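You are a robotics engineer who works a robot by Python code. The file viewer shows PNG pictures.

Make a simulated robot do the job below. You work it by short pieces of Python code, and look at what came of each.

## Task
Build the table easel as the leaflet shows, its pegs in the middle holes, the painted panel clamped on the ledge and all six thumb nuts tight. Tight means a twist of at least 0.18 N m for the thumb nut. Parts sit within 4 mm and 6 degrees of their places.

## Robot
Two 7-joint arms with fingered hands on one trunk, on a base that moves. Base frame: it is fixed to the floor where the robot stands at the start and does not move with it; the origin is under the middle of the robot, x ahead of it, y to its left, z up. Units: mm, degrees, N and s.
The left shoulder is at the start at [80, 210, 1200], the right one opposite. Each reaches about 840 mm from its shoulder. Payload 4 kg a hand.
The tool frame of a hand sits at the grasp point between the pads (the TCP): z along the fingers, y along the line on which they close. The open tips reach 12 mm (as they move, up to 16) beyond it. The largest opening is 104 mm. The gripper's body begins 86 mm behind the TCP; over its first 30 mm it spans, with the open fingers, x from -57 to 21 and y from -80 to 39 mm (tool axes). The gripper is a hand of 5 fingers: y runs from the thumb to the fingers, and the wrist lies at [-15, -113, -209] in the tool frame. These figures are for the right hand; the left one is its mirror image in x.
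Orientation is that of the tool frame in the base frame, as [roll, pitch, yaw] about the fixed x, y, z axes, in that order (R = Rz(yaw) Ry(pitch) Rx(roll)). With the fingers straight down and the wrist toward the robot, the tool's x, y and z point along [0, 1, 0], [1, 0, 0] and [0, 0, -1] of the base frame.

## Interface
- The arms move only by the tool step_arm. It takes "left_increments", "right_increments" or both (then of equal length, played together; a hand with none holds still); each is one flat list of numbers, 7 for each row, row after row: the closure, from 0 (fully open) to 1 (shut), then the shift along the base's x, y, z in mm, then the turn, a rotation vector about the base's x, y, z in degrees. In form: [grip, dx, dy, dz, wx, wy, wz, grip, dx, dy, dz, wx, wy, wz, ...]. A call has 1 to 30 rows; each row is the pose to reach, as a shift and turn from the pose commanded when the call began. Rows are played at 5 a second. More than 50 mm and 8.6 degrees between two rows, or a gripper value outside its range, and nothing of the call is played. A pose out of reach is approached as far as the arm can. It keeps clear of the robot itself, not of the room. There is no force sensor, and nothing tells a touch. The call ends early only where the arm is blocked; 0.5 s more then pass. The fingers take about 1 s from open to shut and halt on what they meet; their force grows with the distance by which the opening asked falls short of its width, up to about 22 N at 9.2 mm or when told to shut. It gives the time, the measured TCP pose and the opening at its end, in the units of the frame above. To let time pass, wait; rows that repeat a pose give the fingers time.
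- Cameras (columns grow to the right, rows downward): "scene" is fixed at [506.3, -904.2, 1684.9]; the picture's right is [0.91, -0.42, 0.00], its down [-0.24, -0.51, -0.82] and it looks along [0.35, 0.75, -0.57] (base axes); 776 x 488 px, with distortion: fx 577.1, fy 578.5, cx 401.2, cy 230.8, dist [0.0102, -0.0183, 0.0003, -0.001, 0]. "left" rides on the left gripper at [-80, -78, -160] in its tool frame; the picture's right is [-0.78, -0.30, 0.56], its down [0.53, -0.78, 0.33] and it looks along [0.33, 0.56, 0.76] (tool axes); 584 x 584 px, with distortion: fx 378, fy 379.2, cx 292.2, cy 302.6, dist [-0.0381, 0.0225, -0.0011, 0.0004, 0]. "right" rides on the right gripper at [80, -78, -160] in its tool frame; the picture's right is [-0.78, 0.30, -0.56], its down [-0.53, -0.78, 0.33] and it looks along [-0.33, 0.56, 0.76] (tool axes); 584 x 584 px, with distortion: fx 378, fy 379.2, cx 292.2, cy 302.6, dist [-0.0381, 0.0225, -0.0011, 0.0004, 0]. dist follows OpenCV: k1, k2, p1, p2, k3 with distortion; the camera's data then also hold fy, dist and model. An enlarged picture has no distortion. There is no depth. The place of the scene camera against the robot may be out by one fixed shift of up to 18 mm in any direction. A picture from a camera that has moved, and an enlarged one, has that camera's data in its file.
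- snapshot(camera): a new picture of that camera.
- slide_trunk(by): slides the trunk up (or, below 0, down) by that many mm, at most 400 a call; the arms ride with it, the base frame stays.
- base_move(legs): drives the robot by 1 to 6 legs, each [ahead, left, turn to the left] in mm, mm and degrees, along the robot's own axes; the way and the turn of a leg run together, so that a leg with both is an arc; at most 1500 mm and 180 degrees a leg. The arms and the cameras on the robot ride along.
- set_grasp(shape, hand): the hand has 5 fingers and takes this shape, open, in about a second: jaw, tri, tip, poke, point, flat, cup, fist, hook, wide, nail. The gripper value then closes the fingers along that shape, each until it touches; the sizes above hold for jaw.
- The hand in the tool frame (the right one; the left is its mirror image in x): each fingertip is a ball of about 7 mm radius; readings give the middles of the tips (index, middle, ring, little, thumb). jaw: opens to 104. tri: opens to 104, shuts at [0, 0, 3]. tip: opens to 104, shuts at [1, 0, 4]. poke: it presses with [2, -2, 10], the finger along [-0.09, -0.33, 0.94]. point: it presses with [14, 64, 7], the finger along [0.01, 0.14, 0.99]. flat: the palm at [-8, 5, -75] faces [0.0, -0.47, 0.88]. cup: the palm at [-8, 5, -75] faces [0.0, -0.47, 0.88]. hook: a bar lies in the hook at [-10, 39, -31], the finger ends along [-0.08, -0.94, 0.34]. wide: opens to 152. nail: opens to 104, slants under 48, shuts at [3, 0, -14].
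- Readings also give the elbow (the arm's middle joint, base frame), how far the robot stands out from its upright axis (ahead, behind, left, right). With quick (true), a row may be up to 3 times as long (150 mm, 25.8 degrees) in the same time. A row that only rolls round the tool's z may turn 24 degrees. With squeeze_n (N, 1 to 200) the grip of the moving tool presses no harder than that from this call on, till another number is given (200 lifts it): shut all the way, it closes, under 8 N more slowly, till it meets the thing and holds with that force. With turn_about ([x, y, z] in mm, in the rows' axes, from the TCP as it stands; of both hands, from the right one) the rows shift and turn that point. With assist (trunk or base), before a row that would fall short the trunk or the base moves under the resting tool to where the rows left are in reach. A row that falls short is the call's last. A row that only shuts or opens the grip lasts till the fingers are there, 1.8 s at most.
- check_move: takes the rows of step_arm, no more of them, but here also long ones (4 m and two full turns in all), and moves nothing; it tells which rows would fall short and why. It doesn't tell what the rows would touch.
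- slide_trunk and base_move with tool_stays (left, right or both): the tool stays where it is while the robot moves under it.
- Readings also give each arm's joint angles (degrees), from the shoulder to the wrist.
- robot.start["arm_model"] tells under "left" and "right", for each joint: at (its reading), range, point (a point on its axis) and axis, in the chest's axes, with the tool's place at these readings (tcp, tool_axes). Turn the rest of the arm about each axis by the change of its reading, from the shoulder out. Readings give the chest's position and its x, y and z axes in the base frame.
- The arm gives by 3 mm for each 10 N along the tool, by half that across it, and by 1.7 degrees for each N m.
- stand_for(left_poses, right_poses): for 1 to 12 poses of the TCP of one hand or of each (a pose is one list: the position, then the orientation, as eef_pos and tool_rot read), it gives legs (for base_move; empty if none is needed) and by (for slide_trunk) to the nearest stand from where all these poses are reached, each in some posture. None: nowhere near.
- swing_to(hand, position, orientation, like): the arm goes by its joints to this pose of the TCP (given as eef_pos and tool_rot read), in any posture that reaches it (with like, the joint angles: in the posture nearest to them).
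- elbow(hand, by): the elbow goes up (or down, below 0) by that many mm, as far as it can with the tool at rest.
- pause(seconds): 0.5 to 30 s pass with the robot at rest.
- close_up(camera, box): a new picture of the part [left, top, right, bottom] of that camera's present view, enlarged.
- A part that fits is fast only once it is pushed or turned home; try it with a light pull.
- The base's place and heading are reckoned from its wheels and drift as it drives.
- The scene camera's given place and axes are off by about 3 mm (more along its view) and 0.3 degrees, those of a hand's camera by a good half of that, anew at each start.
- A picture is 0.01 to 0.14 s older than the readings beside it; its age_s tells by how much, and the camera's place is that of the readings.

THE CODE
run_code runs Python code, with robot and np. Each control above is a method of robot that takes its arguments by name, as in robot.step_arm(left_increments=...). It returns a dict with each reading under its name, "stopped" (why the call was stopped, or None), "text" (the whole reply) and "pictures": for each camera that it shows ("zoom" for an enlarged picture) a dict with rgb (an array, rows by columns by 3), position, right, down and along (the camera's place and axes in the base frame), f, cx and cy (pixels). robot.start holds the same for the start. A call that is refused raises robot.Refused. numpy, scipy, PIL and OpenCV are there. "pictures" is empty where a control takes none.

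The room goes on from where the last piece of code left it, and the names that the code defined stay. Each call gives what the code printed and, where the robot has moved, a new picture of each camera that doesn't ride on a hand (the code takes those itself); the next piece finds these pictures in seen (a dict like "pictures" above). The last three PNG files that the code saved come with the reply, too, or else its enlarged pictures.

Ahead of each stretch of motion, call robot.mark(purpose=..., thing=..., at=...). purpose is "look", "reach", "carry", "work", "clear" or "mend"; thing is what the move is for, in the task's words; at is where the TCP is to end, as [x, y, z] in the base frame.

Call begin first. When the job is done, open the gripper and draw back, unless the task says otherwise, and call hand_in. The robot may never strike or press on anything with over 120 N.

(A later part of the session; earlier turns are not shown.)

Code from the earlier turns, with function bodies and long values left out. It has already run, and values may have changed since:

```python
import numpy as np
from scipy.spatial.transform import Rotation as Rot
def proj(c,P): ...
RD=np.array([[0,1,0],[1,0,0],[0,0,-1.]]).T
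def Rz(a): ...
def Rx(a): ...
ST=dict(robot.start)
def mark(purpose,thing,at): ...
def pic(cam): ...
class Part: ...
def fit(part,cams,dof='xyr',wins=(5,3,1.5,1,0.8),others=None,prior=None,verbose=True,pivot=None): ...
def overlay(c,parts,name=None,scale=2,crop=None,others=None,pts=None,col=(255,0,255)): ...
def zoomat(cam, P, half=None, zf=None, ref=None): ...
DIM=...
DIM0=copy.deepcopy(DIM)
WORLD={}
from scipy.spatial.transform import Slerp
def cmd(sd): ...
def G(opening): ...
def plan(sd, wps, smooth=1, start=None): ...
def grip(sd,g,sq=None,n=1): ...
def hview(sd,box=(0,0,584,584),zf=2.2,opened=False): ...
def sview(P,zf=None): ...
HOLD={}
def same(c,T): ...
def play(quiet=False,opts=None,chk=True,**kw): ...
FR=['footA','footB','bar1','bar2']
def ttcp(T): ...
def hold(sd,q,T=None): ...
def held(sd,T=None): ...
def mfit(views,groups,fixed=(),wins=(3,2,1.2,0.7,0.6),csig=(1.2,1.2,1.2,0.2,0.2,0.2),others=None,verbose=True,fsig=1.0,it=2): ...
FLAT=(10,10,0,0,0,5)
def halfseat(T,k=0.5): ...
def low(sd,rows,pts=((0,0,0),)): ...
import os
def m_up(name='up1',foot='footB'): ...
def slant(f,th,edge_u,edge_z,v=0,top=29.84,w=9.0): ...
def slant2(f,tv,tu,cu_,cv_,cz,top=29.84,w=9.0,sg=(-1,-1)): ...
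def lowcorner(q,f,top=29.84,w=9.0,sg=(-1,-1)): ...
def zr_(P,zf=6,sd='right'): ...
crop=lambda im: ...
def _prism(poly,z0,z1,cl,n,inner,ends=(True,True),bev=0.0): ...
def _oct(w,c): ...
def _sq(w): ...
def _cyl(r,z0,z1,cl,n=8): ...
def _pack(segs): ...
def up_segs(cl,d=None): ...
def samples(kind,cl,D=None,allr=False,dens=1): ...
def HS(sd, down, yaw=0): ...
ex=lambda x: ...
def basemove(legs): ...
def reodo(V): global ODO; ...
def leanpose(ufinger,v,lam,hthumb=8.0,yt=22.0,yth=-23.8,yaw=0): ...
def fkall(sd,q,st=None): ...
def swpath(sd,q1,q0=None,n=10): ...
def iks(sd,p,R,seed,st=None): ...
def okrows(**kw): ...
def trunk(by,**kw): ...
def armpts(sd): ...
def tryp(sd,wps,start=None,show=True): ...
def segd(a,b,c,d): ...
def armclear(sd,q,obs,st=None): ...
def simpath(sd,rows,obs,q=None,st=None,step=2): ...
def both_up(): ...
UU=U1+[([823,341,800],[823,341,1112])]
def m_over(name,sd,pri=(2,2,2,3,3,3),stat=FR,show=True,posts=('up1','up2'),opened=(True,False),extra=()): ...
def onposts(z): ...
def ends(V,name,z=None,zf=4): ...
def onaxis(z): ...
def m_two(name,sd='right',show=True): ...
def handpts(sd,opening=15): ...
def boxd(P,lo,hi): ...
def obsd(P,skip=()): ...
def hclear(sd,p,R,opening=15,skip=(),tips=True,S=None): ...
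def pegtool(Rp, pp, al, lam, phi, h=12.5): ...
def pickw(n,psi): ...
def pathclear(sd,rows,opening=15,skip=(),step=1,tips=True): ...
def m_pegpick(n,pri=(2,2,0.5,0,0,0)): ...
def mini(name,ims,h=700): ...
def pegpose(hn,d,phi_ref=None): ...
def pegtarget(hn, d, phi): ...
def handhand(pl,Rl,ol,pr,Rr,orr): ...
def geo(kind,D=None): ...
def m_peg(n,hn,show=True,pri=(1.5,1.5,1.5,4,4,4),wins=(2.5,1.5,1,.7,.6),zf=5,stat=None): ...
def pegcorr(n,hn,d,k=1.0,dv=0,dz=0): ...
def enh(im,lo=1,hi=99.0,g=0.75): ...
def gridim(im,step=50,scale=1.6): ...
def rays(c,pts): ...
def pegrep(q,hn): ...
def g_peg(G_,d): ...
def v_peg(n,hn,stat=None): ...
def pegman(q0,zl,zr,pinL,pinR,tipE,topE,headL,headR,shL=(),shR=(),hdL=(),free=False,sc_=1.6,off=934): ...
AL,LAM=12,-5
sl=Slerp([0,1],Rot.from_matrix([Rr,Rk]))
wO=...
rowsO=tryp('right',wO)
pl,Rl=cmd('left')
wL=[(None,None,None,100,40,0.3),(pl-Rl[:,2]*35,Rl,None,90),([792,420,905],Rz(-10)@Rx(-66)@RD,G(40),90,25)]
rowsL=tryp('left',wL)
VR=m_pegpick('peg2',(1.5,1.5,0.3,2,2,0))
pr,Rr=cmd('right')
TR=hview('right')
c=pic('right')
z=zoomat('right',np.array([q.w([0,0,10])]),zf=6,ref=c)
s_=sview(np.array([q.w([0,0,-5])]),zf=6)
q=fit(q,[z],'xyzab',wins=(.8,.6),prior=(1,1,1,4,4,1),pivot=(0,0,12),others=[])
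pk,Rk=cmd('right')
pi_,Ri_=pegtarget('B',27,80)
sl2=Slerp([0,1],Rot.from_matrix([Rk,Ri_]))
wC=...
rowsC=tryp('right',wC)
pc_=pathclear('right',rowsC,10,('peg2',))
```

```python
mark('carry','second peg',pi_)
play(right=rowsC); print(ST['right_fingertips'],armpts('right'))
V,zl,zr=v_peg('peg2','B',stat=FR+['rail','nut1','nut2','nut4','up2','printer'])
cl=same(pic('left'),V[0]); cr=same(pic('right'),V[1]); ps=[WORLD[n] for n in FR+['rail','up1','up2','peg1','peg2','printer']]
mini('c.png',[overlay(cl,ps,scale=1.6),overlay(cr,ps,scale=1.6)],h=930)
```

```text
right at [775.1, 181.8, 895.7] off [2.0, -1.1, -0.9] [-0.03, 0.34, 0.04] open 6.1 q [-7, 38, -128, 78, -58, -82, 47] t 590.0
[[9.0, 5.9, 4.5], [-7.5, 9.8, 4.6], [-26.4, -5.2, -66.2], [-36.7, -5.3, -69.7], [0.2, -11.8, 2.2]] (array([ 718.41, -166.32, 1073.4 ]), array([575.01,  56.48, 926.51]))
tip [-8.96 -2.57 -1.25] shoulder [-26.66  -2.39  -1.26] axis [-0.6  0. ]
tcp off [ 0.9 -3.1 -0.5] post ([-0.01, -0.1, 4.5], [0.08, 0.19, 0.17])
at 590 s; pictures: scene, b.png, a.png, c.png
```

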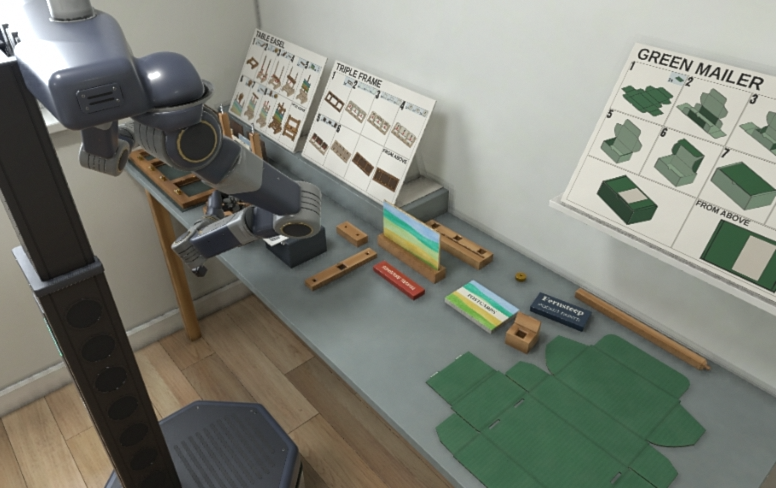

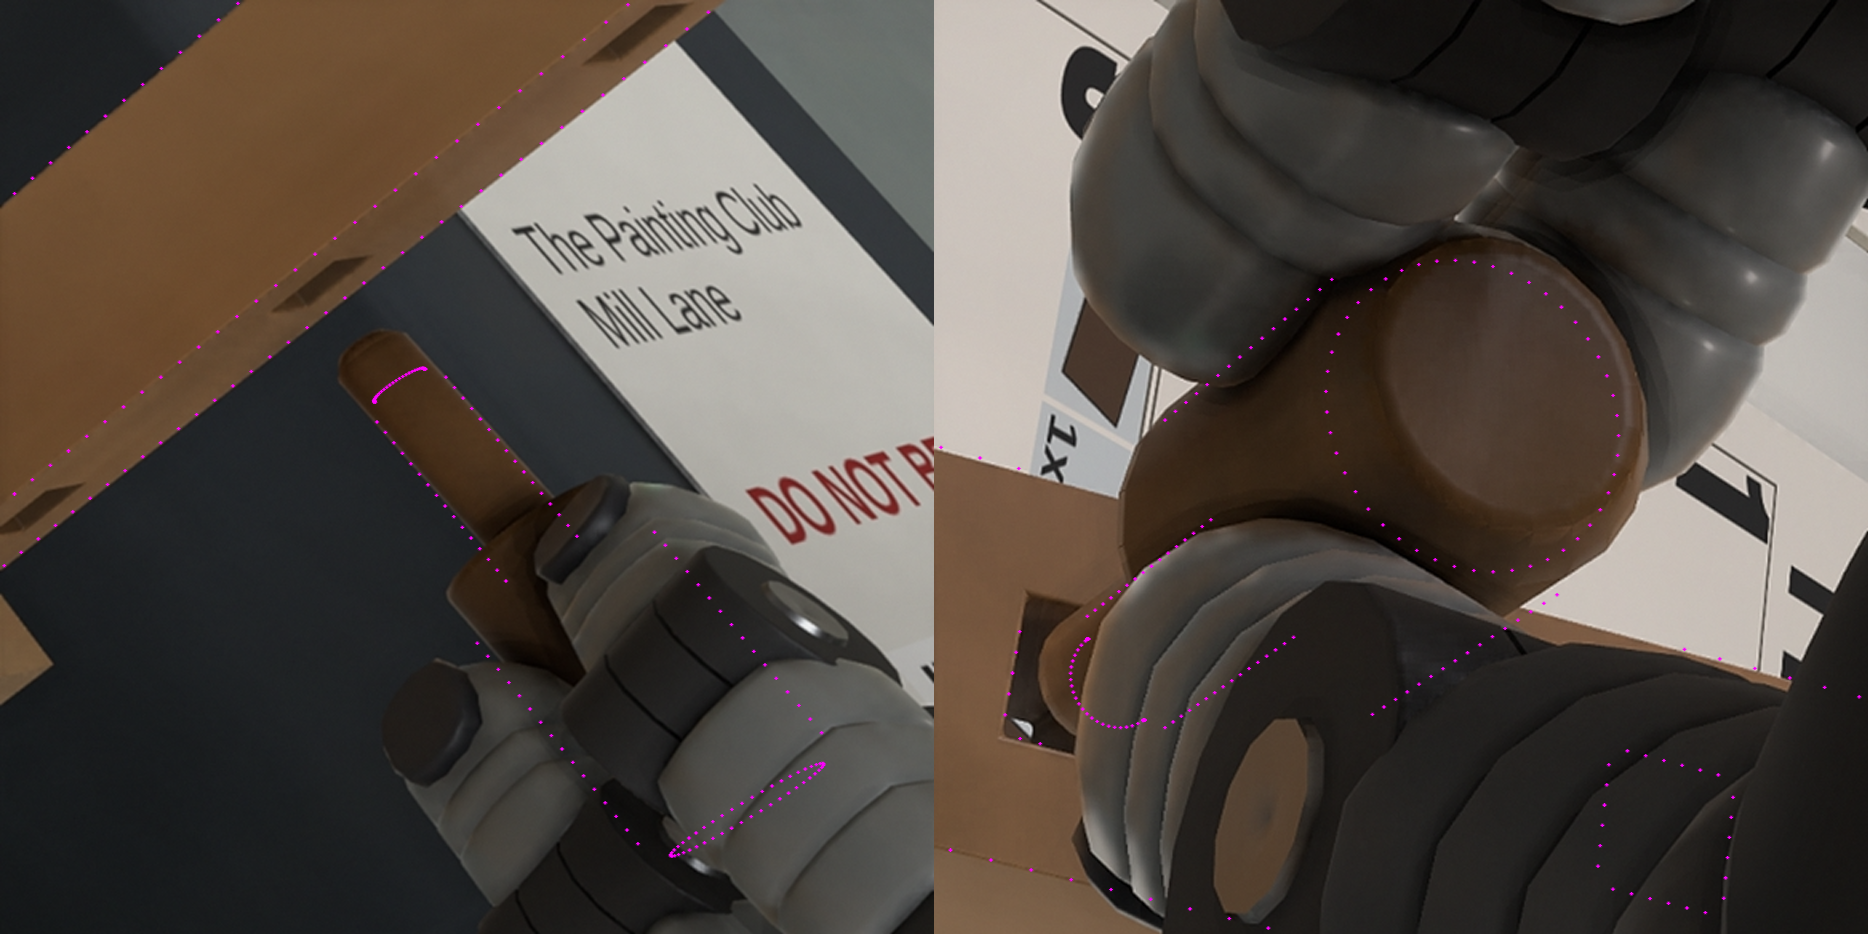

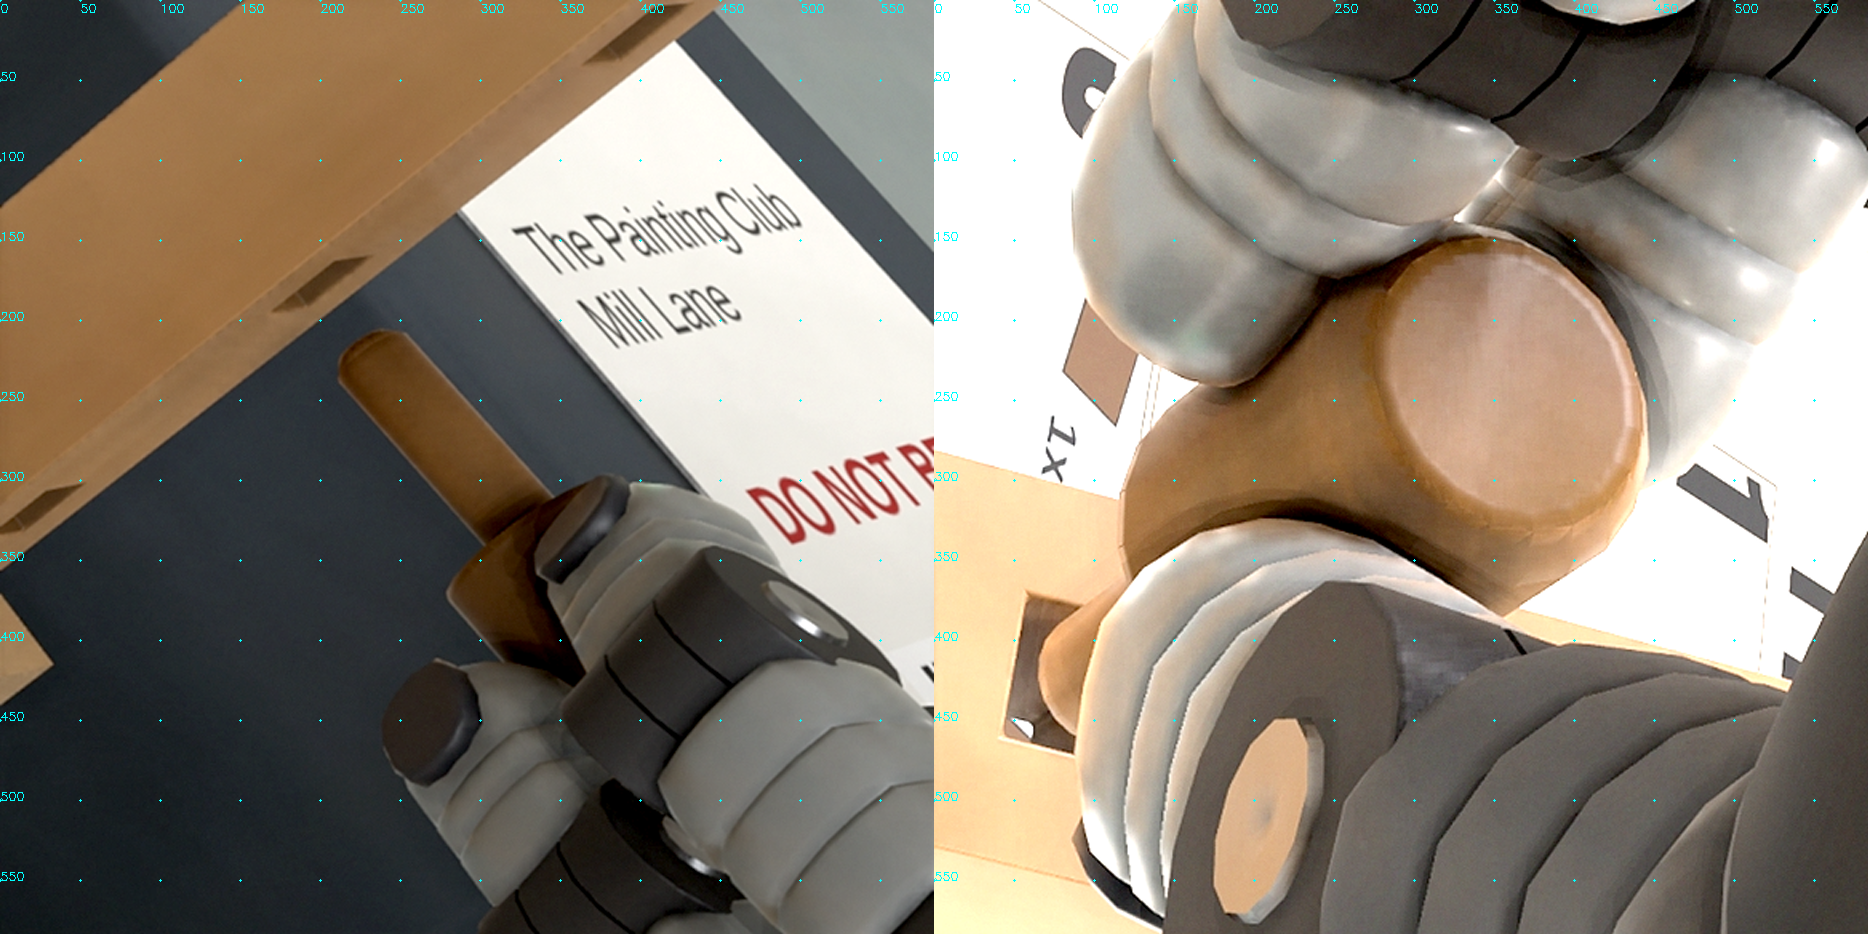

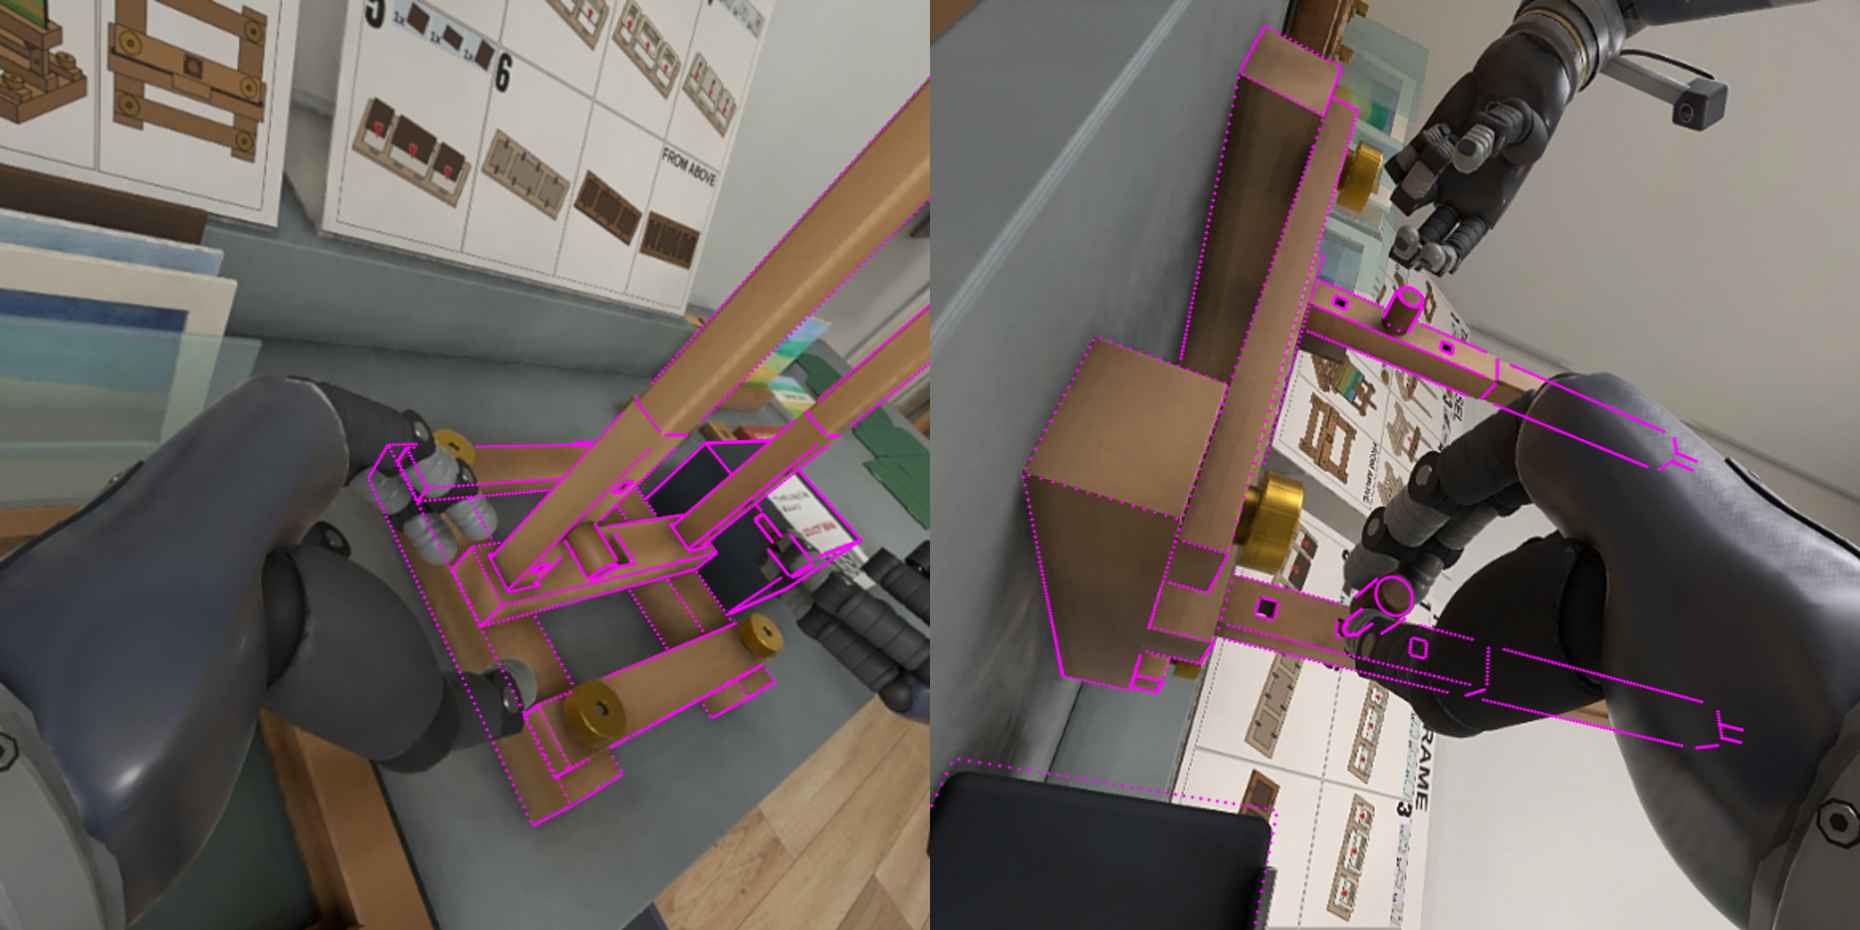

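```python
def cvp(P,o=0,sc_=1.6): return [((x-o+.5)/sc_-.5,(y+.5)/sc_-.5) for x,y in P]
def disp(c,P,o=0,sc_=1.6): return ((proj(c,np.array(P))+.5)*sc_-.5+[o,0]).round(0).tolist()
def tri2(c1,u1,c2,u2):
    d1=rays(c1,[u1])[0]; d2=rays(c2,[u2])[0]; A=np.c_[d1,-d2]; t=np.linalg.lstsq(A,c2['position']-c1['position'],rcond=None)[0]
    a=c1['position']+t[0]*d1; b=c2['position']+t[1]*d2; return (a+b)/2,np.linalg.norm(a-b)
def onface(c,u,U):
    o=(c['position']-U.p)@U.R; D=rays(c,[u])[0]@U.R; return (o+D*((-9.03-o[0])/D[0]))[1:]-[0,91.3]
U=WORLD['up1']
print('left hole corners',[onface(zl,u,U).round(2).tolist() for u in cvp([(272,311),(335,258),(367,257),(306,308)])])
print('right hole corners',[onface(zr,u,U).round(2).tolist() for u in cvp([(1027,592),(1001,738)],934)])
args=([(345,385),(410,461),(482,543)],[(422,346),(485,420),(550,495)],[(340,378),(416,340)],[(1380,340),(1385,410),(1420,480),(1480,520),(1545,527),(1600,505),(1632,450),(1630,380),(1595,305),(1540,258),(1480,242),(1420,258)],[(1165,420),(1198,390)],[(1508,614),(1560,582),(1603,552)])
q,x=pegman(WORLD['peg2'],zl,zr,*args,shL=[(447,594)],shR=[(1138,450),(1120,495),(1120,545)],hdL=[(455,607),(498,660)],free=True); pegrep(q,'B')
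mini('a.png',[overlay(zl,[q,U],scale=1.6),overlay(zr,[q,U],scale=1.6)],h=934)
```

```text
left hole corners [[2.94, -3.0], [3.73, 3.76], [-2.76, 3.11], [-3.53, -3.48]]
right hole corners [[3.36, -3.31], [-3.56, -3.33]]
x [ 3.11  2.2   1.82  0.03  2.94 -2.68  0.15  0.53  0.32  0.  ] sd [0.19 0.14 0.12 9.99 0.56 0.74 0.24 0.38 0.05 0.04] res [ 0.9  1.2  0.1  1.6  0.2 -0.4 -2.4  2.3 -1.7 -1.1  1.   0.4 -0.3  0.5  0.1 -1.1 -0.6  0.3  0.8  1.3 -1.5 -0.1  0.1  0.8 -0.  -1.5  0.7  1.9 -0.2 -0.  -1.3
  0.8  0.6  0.5  0.   0.3 -0.3  0.3  0.7  1.1  0. ]
tip [-5.95 -1.8  -0.99] shoulder [-23.6   -0.79  -0.1 ] axis [-3.3 -2.9]
at 590 s; pictures: a.png
```

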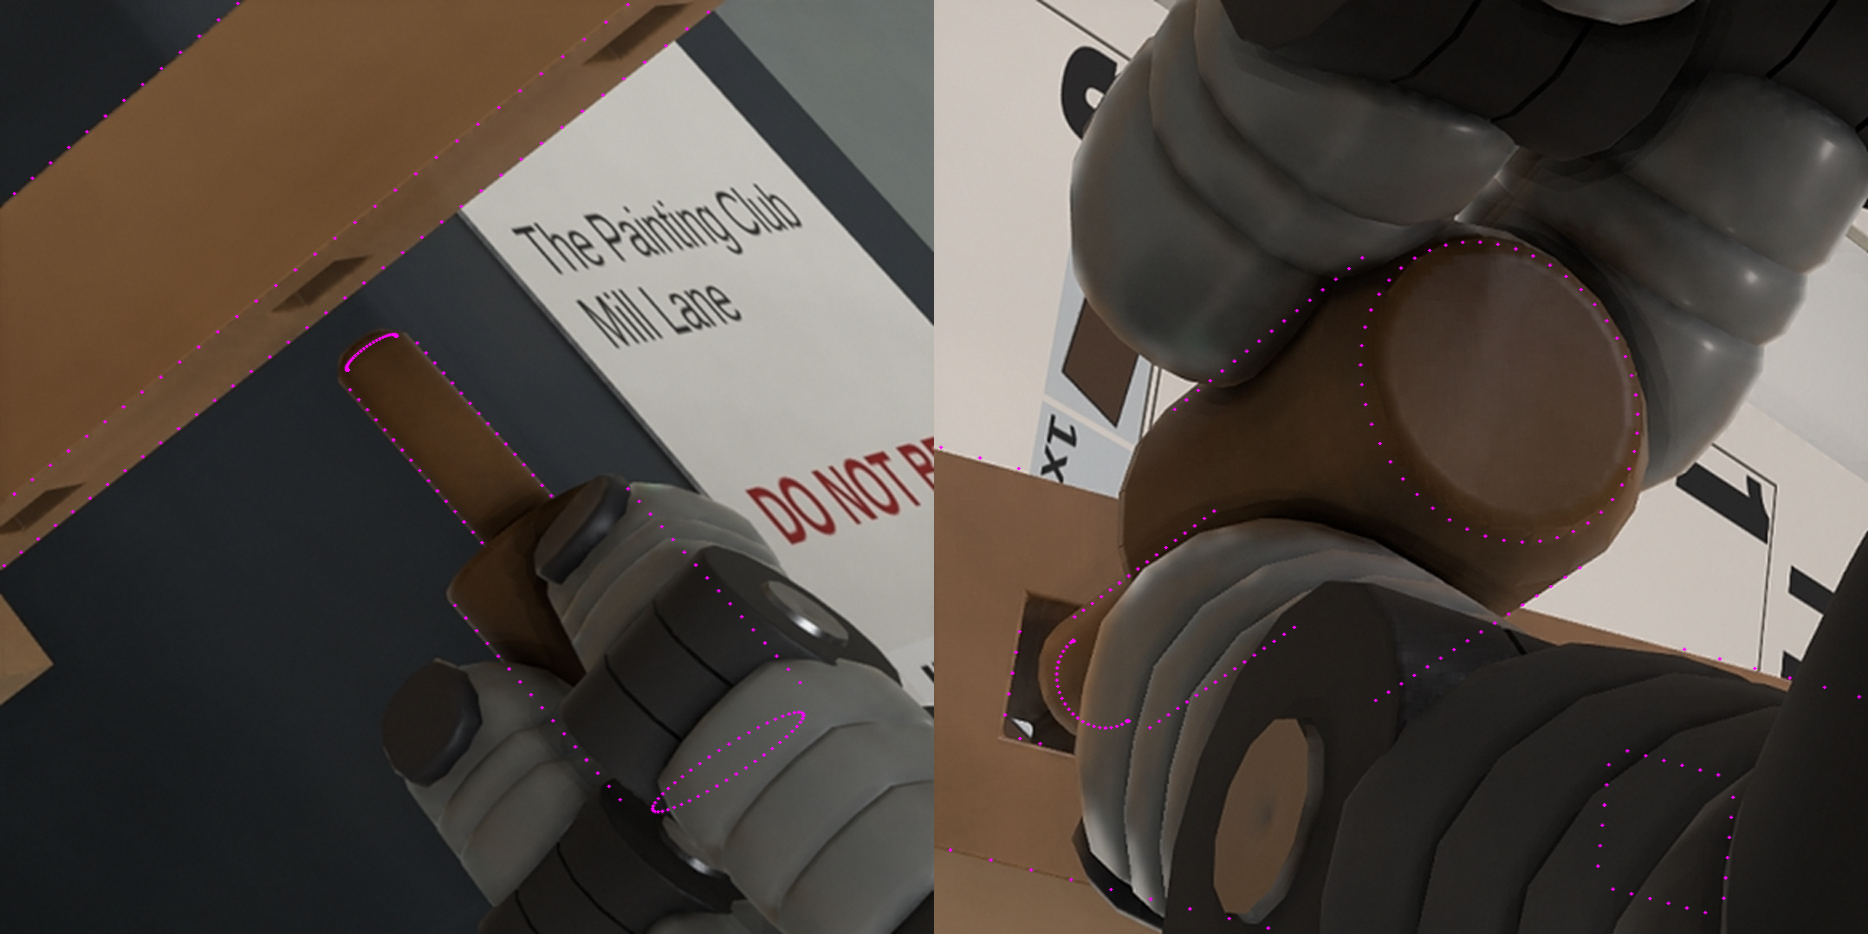

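```python
for D_ in(DIM,DIM0): D_['peg'].update(T=18.0,H=21.3,c=1.57)
hold('right',q,V[1]); T_=18.0
pt,Rt=pegcorr('peg2','B',T_+1.6,k=1.0)
mark('carry','second peg',pt)
play(right=plan('right',[(pt,Rt,None,15,8)])); print(ST['right_fingertips'])
SB=FR+['rail','nut1','nut2','nut4','up2']
V,zl,zr=v_peg('peg2','B',stat=SB)
q=fit(WORLD['peg2'],[zl,zr],'xyzabr',wins=(1.2,.8,.6,.5),prior=(1,1,1,3,3,3),pivot=(0,0,13),others=[WORLD['up1']]); pegrep(q,'B')
os.remove('b.png'); mini('a.png',[overlay(zl,[q,WORLD['up1']],scale=1.6),overlay(zr,[q,WORLD['up1']],scale=1.6)],h=934)
```

```text
in hand [-2.6, -0.55, 15.21] [175.7, -8.9, 57.9] tcp [774.0, 179.8, 896.1] cmd off [0.9, -3.1, -0.5]
right at [780.6, 182.9, 894.4] off [3.8, 0.1, -1.5] [-0.12, 0.4, -0.07] open 6.2 q [-6, 40, -131, 77, -60, -81, 49] t 591.1
[[9.0, 5.9, 4.5], [-7.5, 9.8, 4.6], [-26.4, -5.2, -66.2], [-36.7, -5.3, -69.7], [0.2, -11.8, 2.2]]
tip [-1.44  0.62 -0.11] shoulder [-19.44   0.66  -0.02] axis [-0.1 -0.3]
tcp off [ 1.2 -2.4 -0.3] post ([-0.02, -0.27, 4.7], [-0.0, 0.12, 0.16])
peg2 p=[793.59, 181.03, 895.98] yaw=88.70 zaxis=[-0.999, 0.035, 0.031] d [0.17, 0.31, 0.3, -0.01, 1.38, -1.76] sd [0.07, 0.06, 0.06, 3.0, 0.15, 0.18] [(47, 0.12), (44, 0.12)]
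tip [-1.3  -0.02 -0.56] shoulder [-19.28   0.58  -0.04] axis [-1.9 -1.7]
at 591 s; pictures: scene, a.png
```

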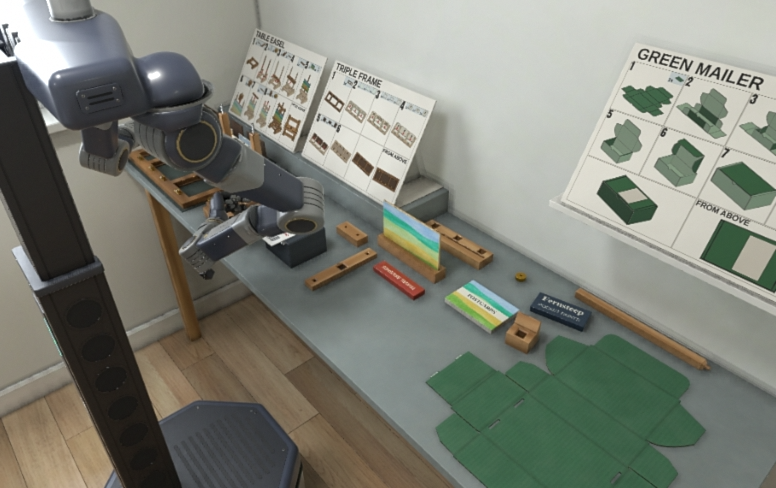

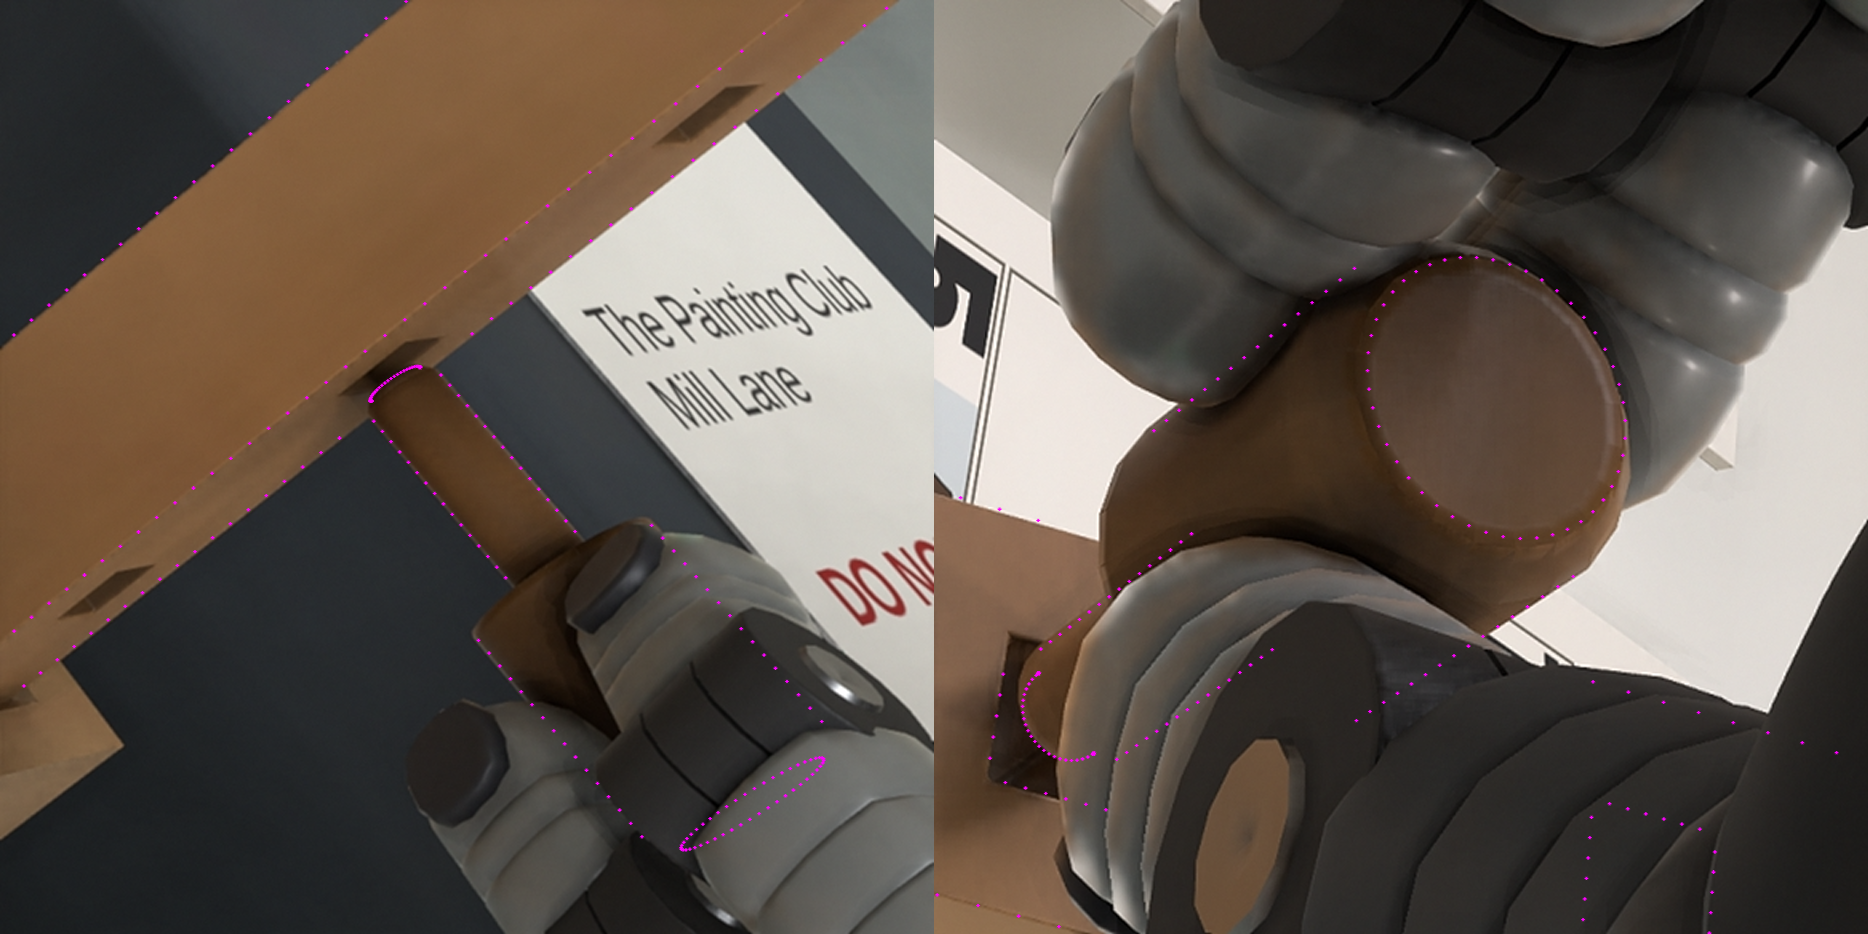

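```python
pr,Rr=cmd('right'); ax=-pegpose('B',0)[1][:,2]; pt=pr+[0,-0.45,0.25]
mark('carry','second peg',pt+ax*4)
rows=[(pt+ax*0.5,Rr,1.0),(pt+ax*1.7,Rr,1.0),(pt+ax*2.4+[0,-0.4,0.1],Rr,1.0),(pt+ax*3.1+[0,0.3,0.1],Rr,1.0),(pt+ax*4,Rr,1.0)]
play(right=rows); print(ST['right_fingertips'])
V,zl,zr=v_peg('peg2','B',stat=SB); os.remove('a.png')
```

```text
right at [784.6, 181.2, 894.7] off [3.7, -1.1, -1.4] [-0.09, 0.52, -0.06] open 6.2 q [-6, 40, -131, 77, -60, -81, 50] t 592.3
[[9.0, 5.9, 4.5], [-7.5, 9.8, 4.6], [-26.4, -5.2, -66.2], [-36.7, -5.3, -69.7], [0.2, -11.8, 2.2]]
tip [2.76 0.13 0.65] shoulder [-15.24   0.2    0.57] axis [-0.2  0.2]
tcp off [ 1.8 -2.2  0.2] post ([-0.2, -0.25, 4.66], [-0.06, 0.5, 0.1])
at 592 s; pictures: scene, b.png
```

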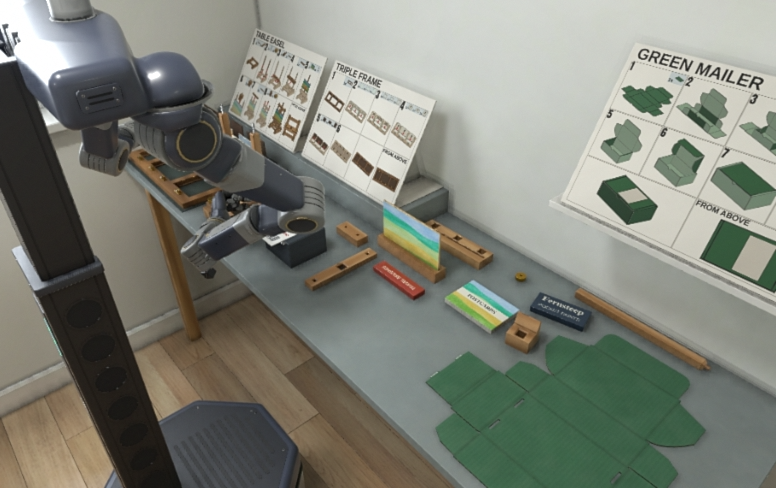

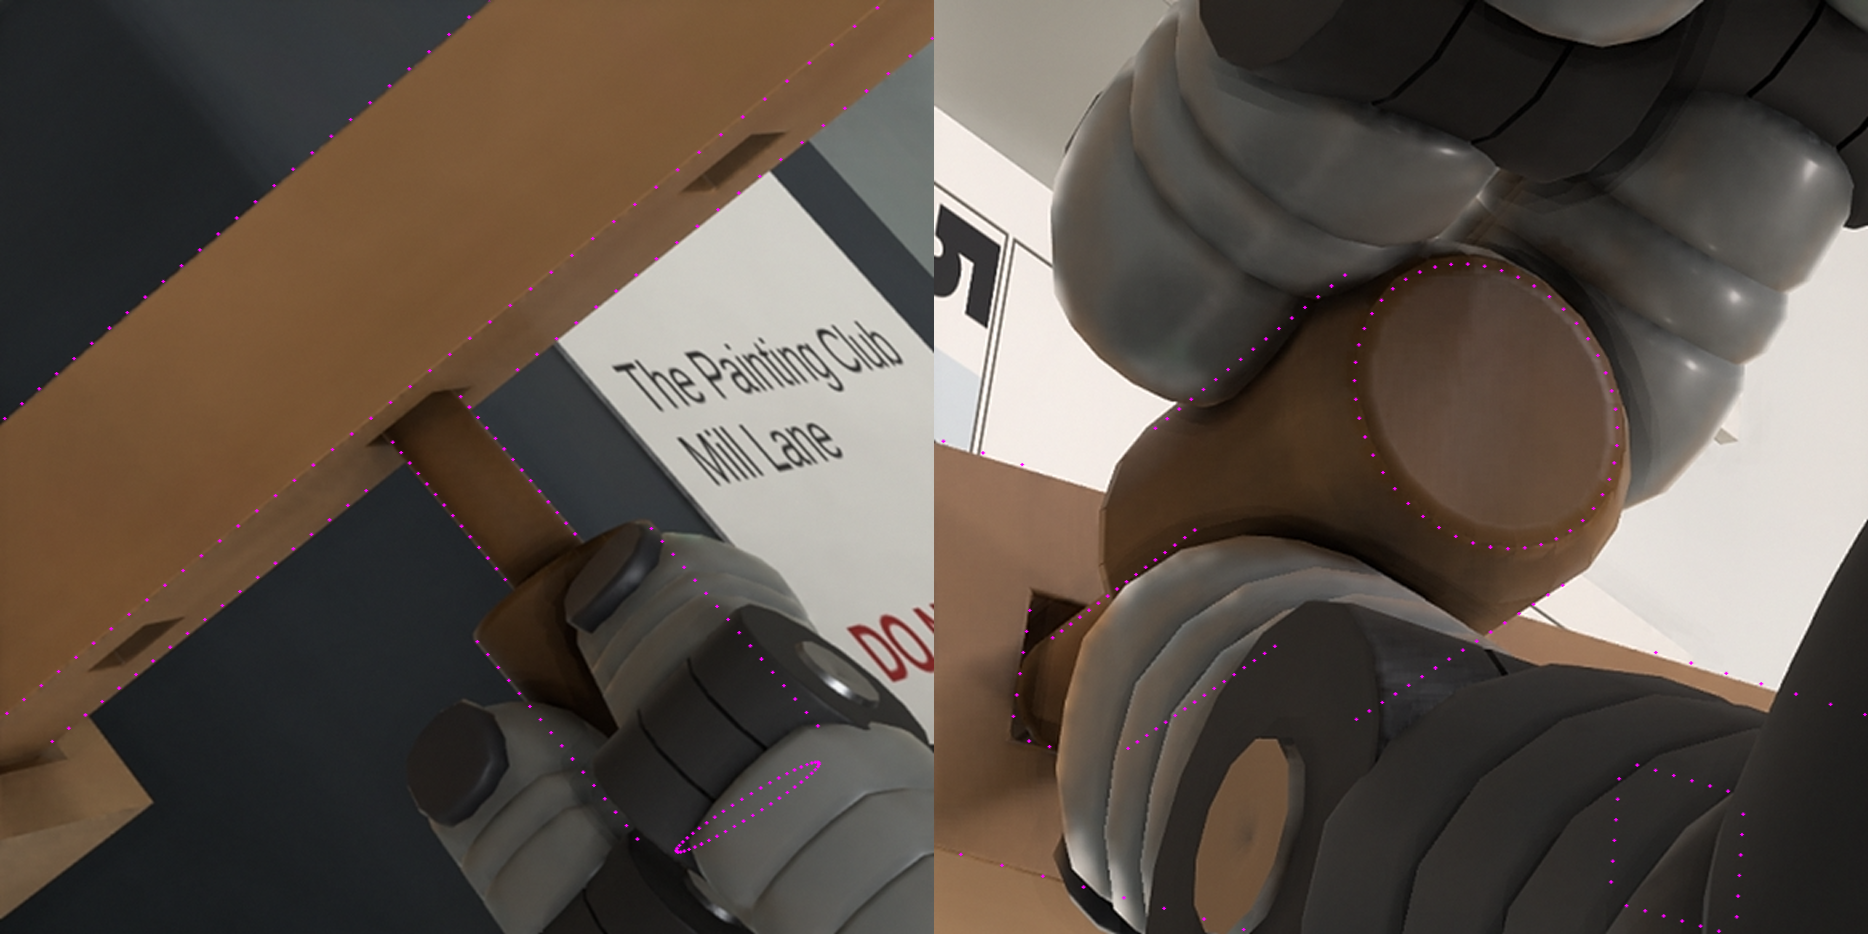

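```python
pr,Rr=cmd('right')
mark('work','second peg',pr+ax*17)
play(right=[(pr+ax*d+[0,-0.2,-0.3],Rr,1.0) for d in(3,7,11,14,16,17.2)])
V,zl,zr=v_peg('peg2','B',stat=SB); os.remove('a.png')
```

```text
right at [800.1, 182.0, 895.9] off [2.0, -0.1, 0.1] [-0.09, 0.52, -0.06] open 6.8 q [-5, 42, -131, 76, -60, -79, 51] t 593.7
tip [18.29  0.19  0.61] shoulder [0.29 0.29 0.41] axis [-0.3  0.7]
tcp off [ 0.7 -1.9  0.4] post ([-0.15, -0.27, 4.79], [-0.08, 0.86, 0.16])
at 594 s; pictures: scene, b.png
```

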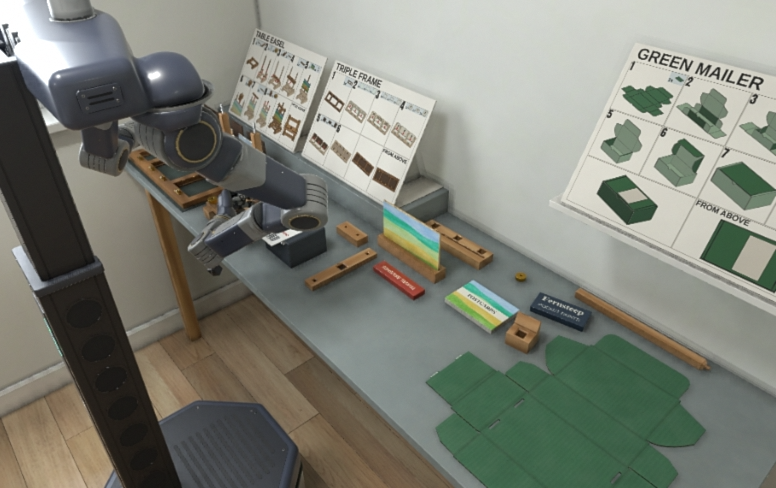

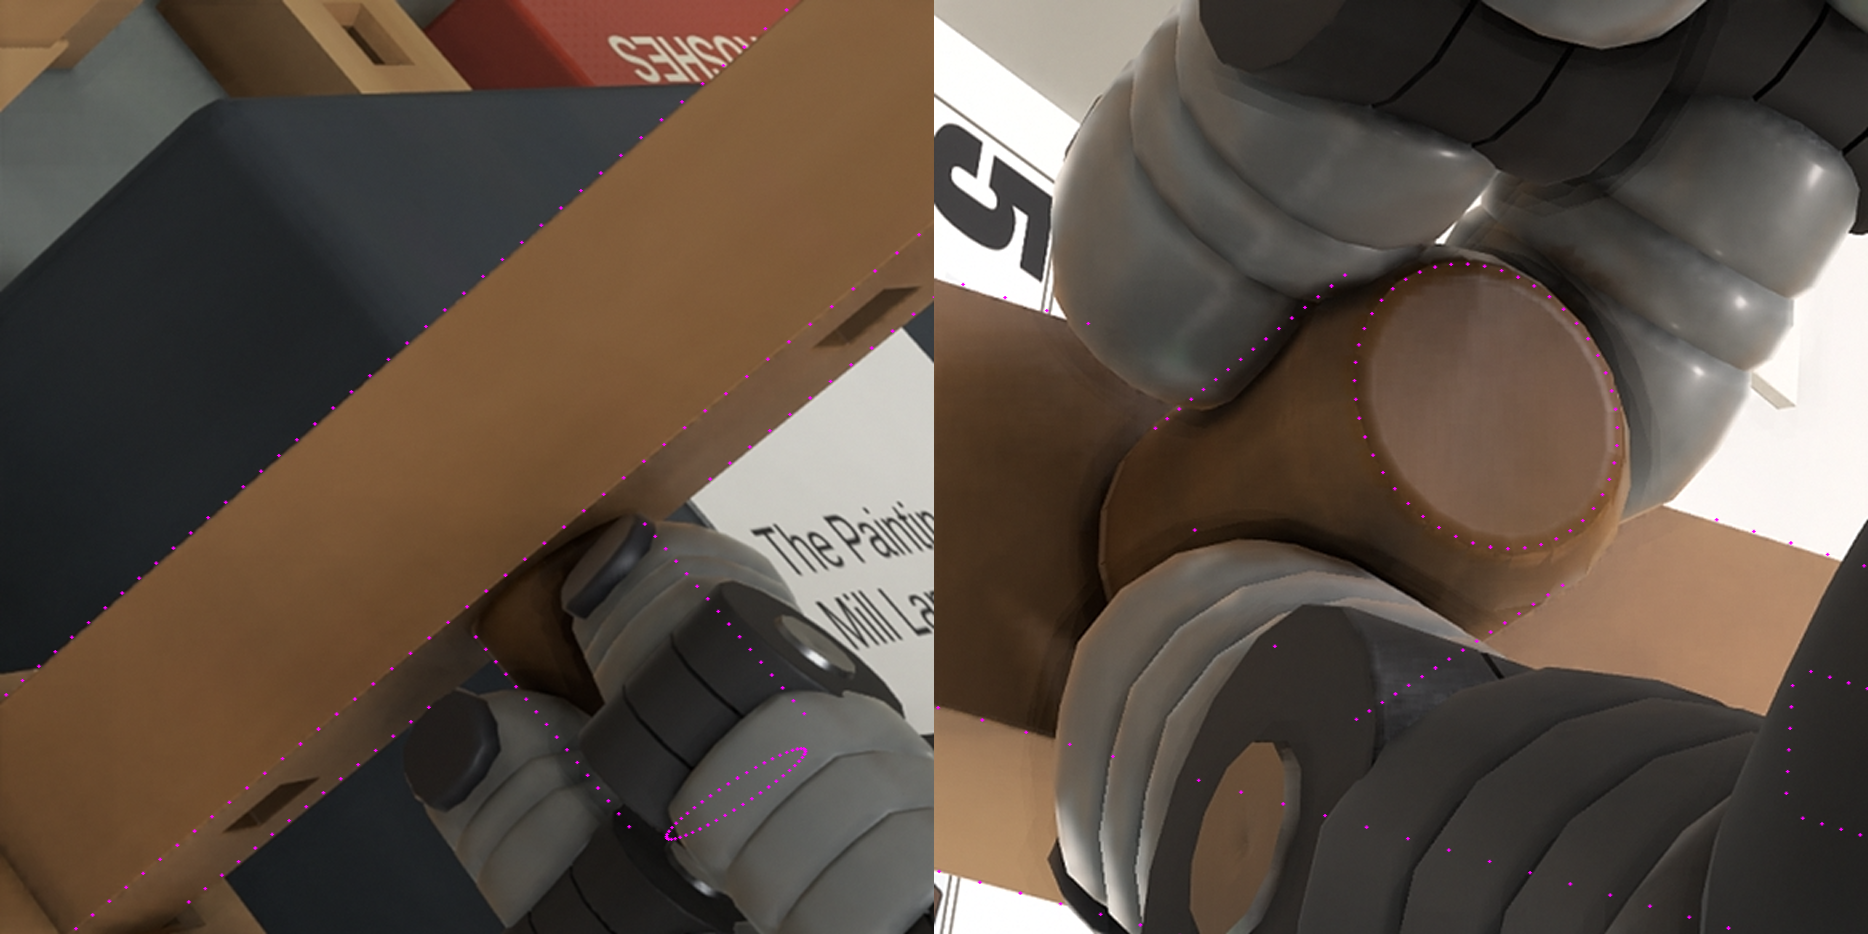

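```python
mark('clear','second peg',cmd('right')[0]-ax*30)
grip('right',G(30)); HOLD.pop('right',None)
hp,Rp=pegpose('B',0); WORLD['peg2']=Part('peg2','peg',hp,R=Rp)
pr,Rr=cmd('right'); L_=WORLD['ledge']
Rg=Rz(L_.yaw())@RD; pg=L_.w([-10.4+1.0,6,16])
sl=Slerp([0,1],Rot.from_matrix([Rr,Rg]))
wO=[(pr-ax*32+[0,0,3],Rr,None,90),([762,135,945],sl(0.1).as_matrix(),None,160,40),([815,40,985],sl(0.45).as_matrix(),G(45),200,40),([960,-110,1010],sl(0.85).as_matrix(),G(60),220,40),([1115,-192,985],Rg,G(70),220,40),(pg+[0,0,75],Rg,None,170,40),(pg+[0,0,42],Rg,None,100,40)]
rowsO=tryp('right',wO); tryp('right',wO+[(pg,Rg,None,60)])
print(pathclear('right',rowsO,50)); print(hclear('right',pg,Rg,70,skip=('ledge',),tips=False))
PAN=[([1017,-269,930],[1017,-70,930])]
simpath('right',plan('right',wO+[(pg,Rg,None,60)]),UU+PAN,step=3)
```

```text
right at [800.0, 182.0, 896.1] off [1.9, -0.0, 0.3] [-0.09, 0.52, -0.06] open 31.0 q [-5, 42, -131, 76, -60, -79, 51] t 595.2
  tips [[9.8, 21.7, 4.2], [-8.3, 22.4, 3.7], [-25.8, -7.2, -57.6], [-36.5, -7.2, -63.4], [-0.1, -23.7, 3.3]]
24 every row is in reach
28 every row is in reach
[(14.4, 'printer'), (20.7, 'peg2'), (23.0, 'peg2'), (34.7, 'peg2'), (35.6, 'up1'), (38.5, 'up1'), (42.2, 'up1'), (50.4, 'up1'), (62.0, 'up1'), (87.3, 'up1'), (99.5, 'printer'), (112.3, 'printer'), (99.8, 'panel'), (83.1, 'panel'), (71.7, 'panel'), (63.9, 'panel'), (51.7, 'panel'), (52.5, 'panel'), (66.6, 'panel'), (62.1, 'panel'), (54.4, 'wall'), (47.5, 'wall'), (33.4, 'ledge'), (23.6, 'ledge')]
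(23.1, 'table')
0 [789.0, 182.0, 897.0] q [-6, 41, -130, 76, -60, -79, 50] e 0.0 elb [728.0, -168.0, 1081.0] clear 92
3 [763.0, 145.0, 935.0] q [2, 41, -134, 91, -59, -88, 46] e 0.0 elb [727.0, -196.0, 1082.0] clear 123
6 [789.0, 87.0, 965.0] q [16, 43, -134, 106, -51, -91, 51] e 0.0 elb [724.0, -246.0, 1090.0] clear 122
9 [829.0, 26.0, 987.0] q [31, 47, -128, 118, -35, -88, 56] e 0.0 elb [708.0, -306.0, 1104.0] clear 146
12 [905.0, -53.0, 1000.0] q [47, 55, -110, 119, -5, -75, 55] e 0.0 elb [679.0, -370.0, 1135.0] clear 187
15 [991.0, -126.0, 1005.0] q [49, 63, -91, 102, 27, -66, 46] e 0.0 elb [682.0, -389.0, 1164.0] clear 139
18 [1103.0, -185.0, 986.0] q [37, 69, -82, 67, 49, -56, 31] e 0.0 elb [730.0, -360.0, 1191.0] clear 144
21 [1138.0, -197.0, 899.0] q [28, 64, -81, 44, 52, -42, 22] e 0.0 elb [749.0, -318.0, 1166.0] clear 114
24 [1141.0, -197.0, 845.0] q [22, 60, -80, 32, 55, -34, 17] e 0.0 elb [753.0, -292.0, 1148.0] clear 84
27 [1141.0, -197.0, 816.0] q [18, 58, -79, 24, 59, -29, 11] e 0.0 elb [756.0, -272.0, 1140.0] clear 66
at 595 s; pictures: scene
```

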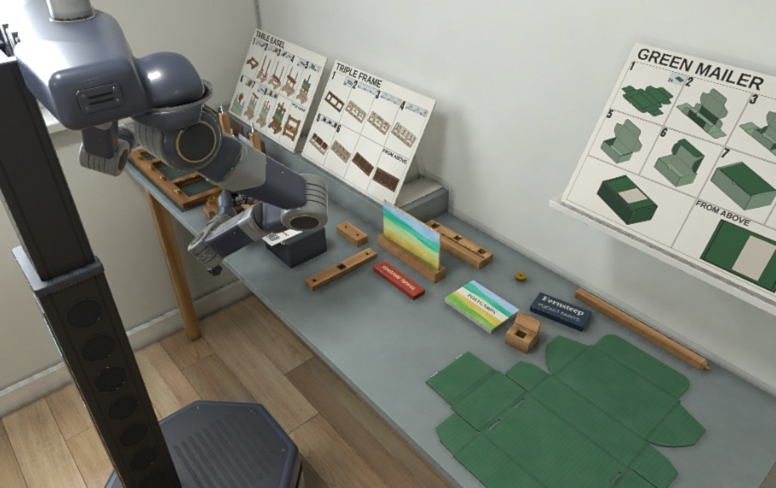

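```python
mark('reach','ledge',pg)
play(right=rowsO); print(armpts('right'))
TR=hview('right',opened=True); TL=hview('left',opened=True)
VR=mfit([TR],[(['ledge'],FLAT)],fixed=['nut5','mast','paints','panel','holder','nut6'],csig=(1.5,1.5,1.5,.2,.2,.2),wins=(6,4,2,1.2,.7,.6))
VL=mfit([TL],[(['up1'],(.2,.2,.3,.6,.6,.6),WORLD['up1'].w([0,0,13])),(['up2'],(.2,.2,.3,.6,.6,.6),WORLD['up2'].w([0,0,13])),(['rail'],(.3,.3,2,1,1,.3))],fixed=FR+['nut1','nut2'],csig=(2,2,2,.25,.25,.25),wins=(4,2,1.2,.7,.6))
for n,hn in(('peg1','A'),('peg2','B')):
    hp,Rp=pegpose(hn,0); WORLD[n]=Part(n,'peg',hp,R=Rp)
cl=same(pic('left'),VL[0]); zl=same(zoomat('left',np.array([[805,255,895.]]),zf=3,ref=cl),VL[0])
mini('a.png',[overlay(zl,[WORLD[n] for n in('peg1','peg2','rail')],scale=1.6),overlay(same(pic('right'),VR[0]),[WORLD[n] for n in('ledge','nut5','mast','paints','panel','holder')],scale=1.6)],h=930)
print(ttcp(VR[0])[0],cmd('right')[0])
```

```text
right at [1145.0, -197.4, 858.8] off [4.2, -0.3, 0.8] [0.3, 0.01, 0.2] open 68.0 q [24, 62, -81, 36, 56, -36, 17] t 600.4
(array([ 753.55, -301.98, 1155.2 ]), array([1032.7 , -217.65, 1067.72]))
  right [-0.32, 1.21, 1.05, -0.07, 0.01, 0.03] {'ledge': (287, 0.02), 'nut6': (68, 0.13), 'paints': (5, 0.22)}
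   ledge [1152.35, -204.91, 799.95] [0.0, 0.0, 2.01] d [1.93, -2.15, 0.0, 0.0, 0.0, 0.07] sd [0.33, 0.27, 0.0, 0.0, 0.0, 0.2]
  left [-2.86, 1.19, 0.42, 0.1, -0.05, -0.41] {'up2': (380, 0.11), 'up1': (160, 0.08), 'footA': (78, 0.09), 'rail': (422, 0.07), 'footB': (92, 0.08), 'bar1': (63, 0.1), 'bar2': (168, 0.18), 'nut1': (169, 0.38), 'nut2': (170, 0.16)}
   up1 [821.73, 180.38, 804.53] [-0.14, 0.24, -0.19] d [0.0, 0.01, -0.22, -0.06, -0.62, -0.06] sd [0.11, 0.2, 0.26, 0.37, 0.11, 0.34]
   up2 [823.56, 340.47, 804.51] [-0.02, 0.24, -0.31] d [-0.2, -0.24, -0.09, 0.01, 0.25, -0.21] sd [0.09, 0.18, 0.21, 0.18, 0.09, 0.28]
   rail [822.48, 260.8, 830.22] [0.09, 0.45, -0.43] d [-0.01, -0.07, -0.52, 0.01, 0.27, 0.23] sd [0.1, 0.26, 0.2, 0.08, 0.22, 0.05]
[1145.8  -199.72  860.  ] [1140.82 -197.08  857.95]
at 600 s; pictures: scene, a.png
```

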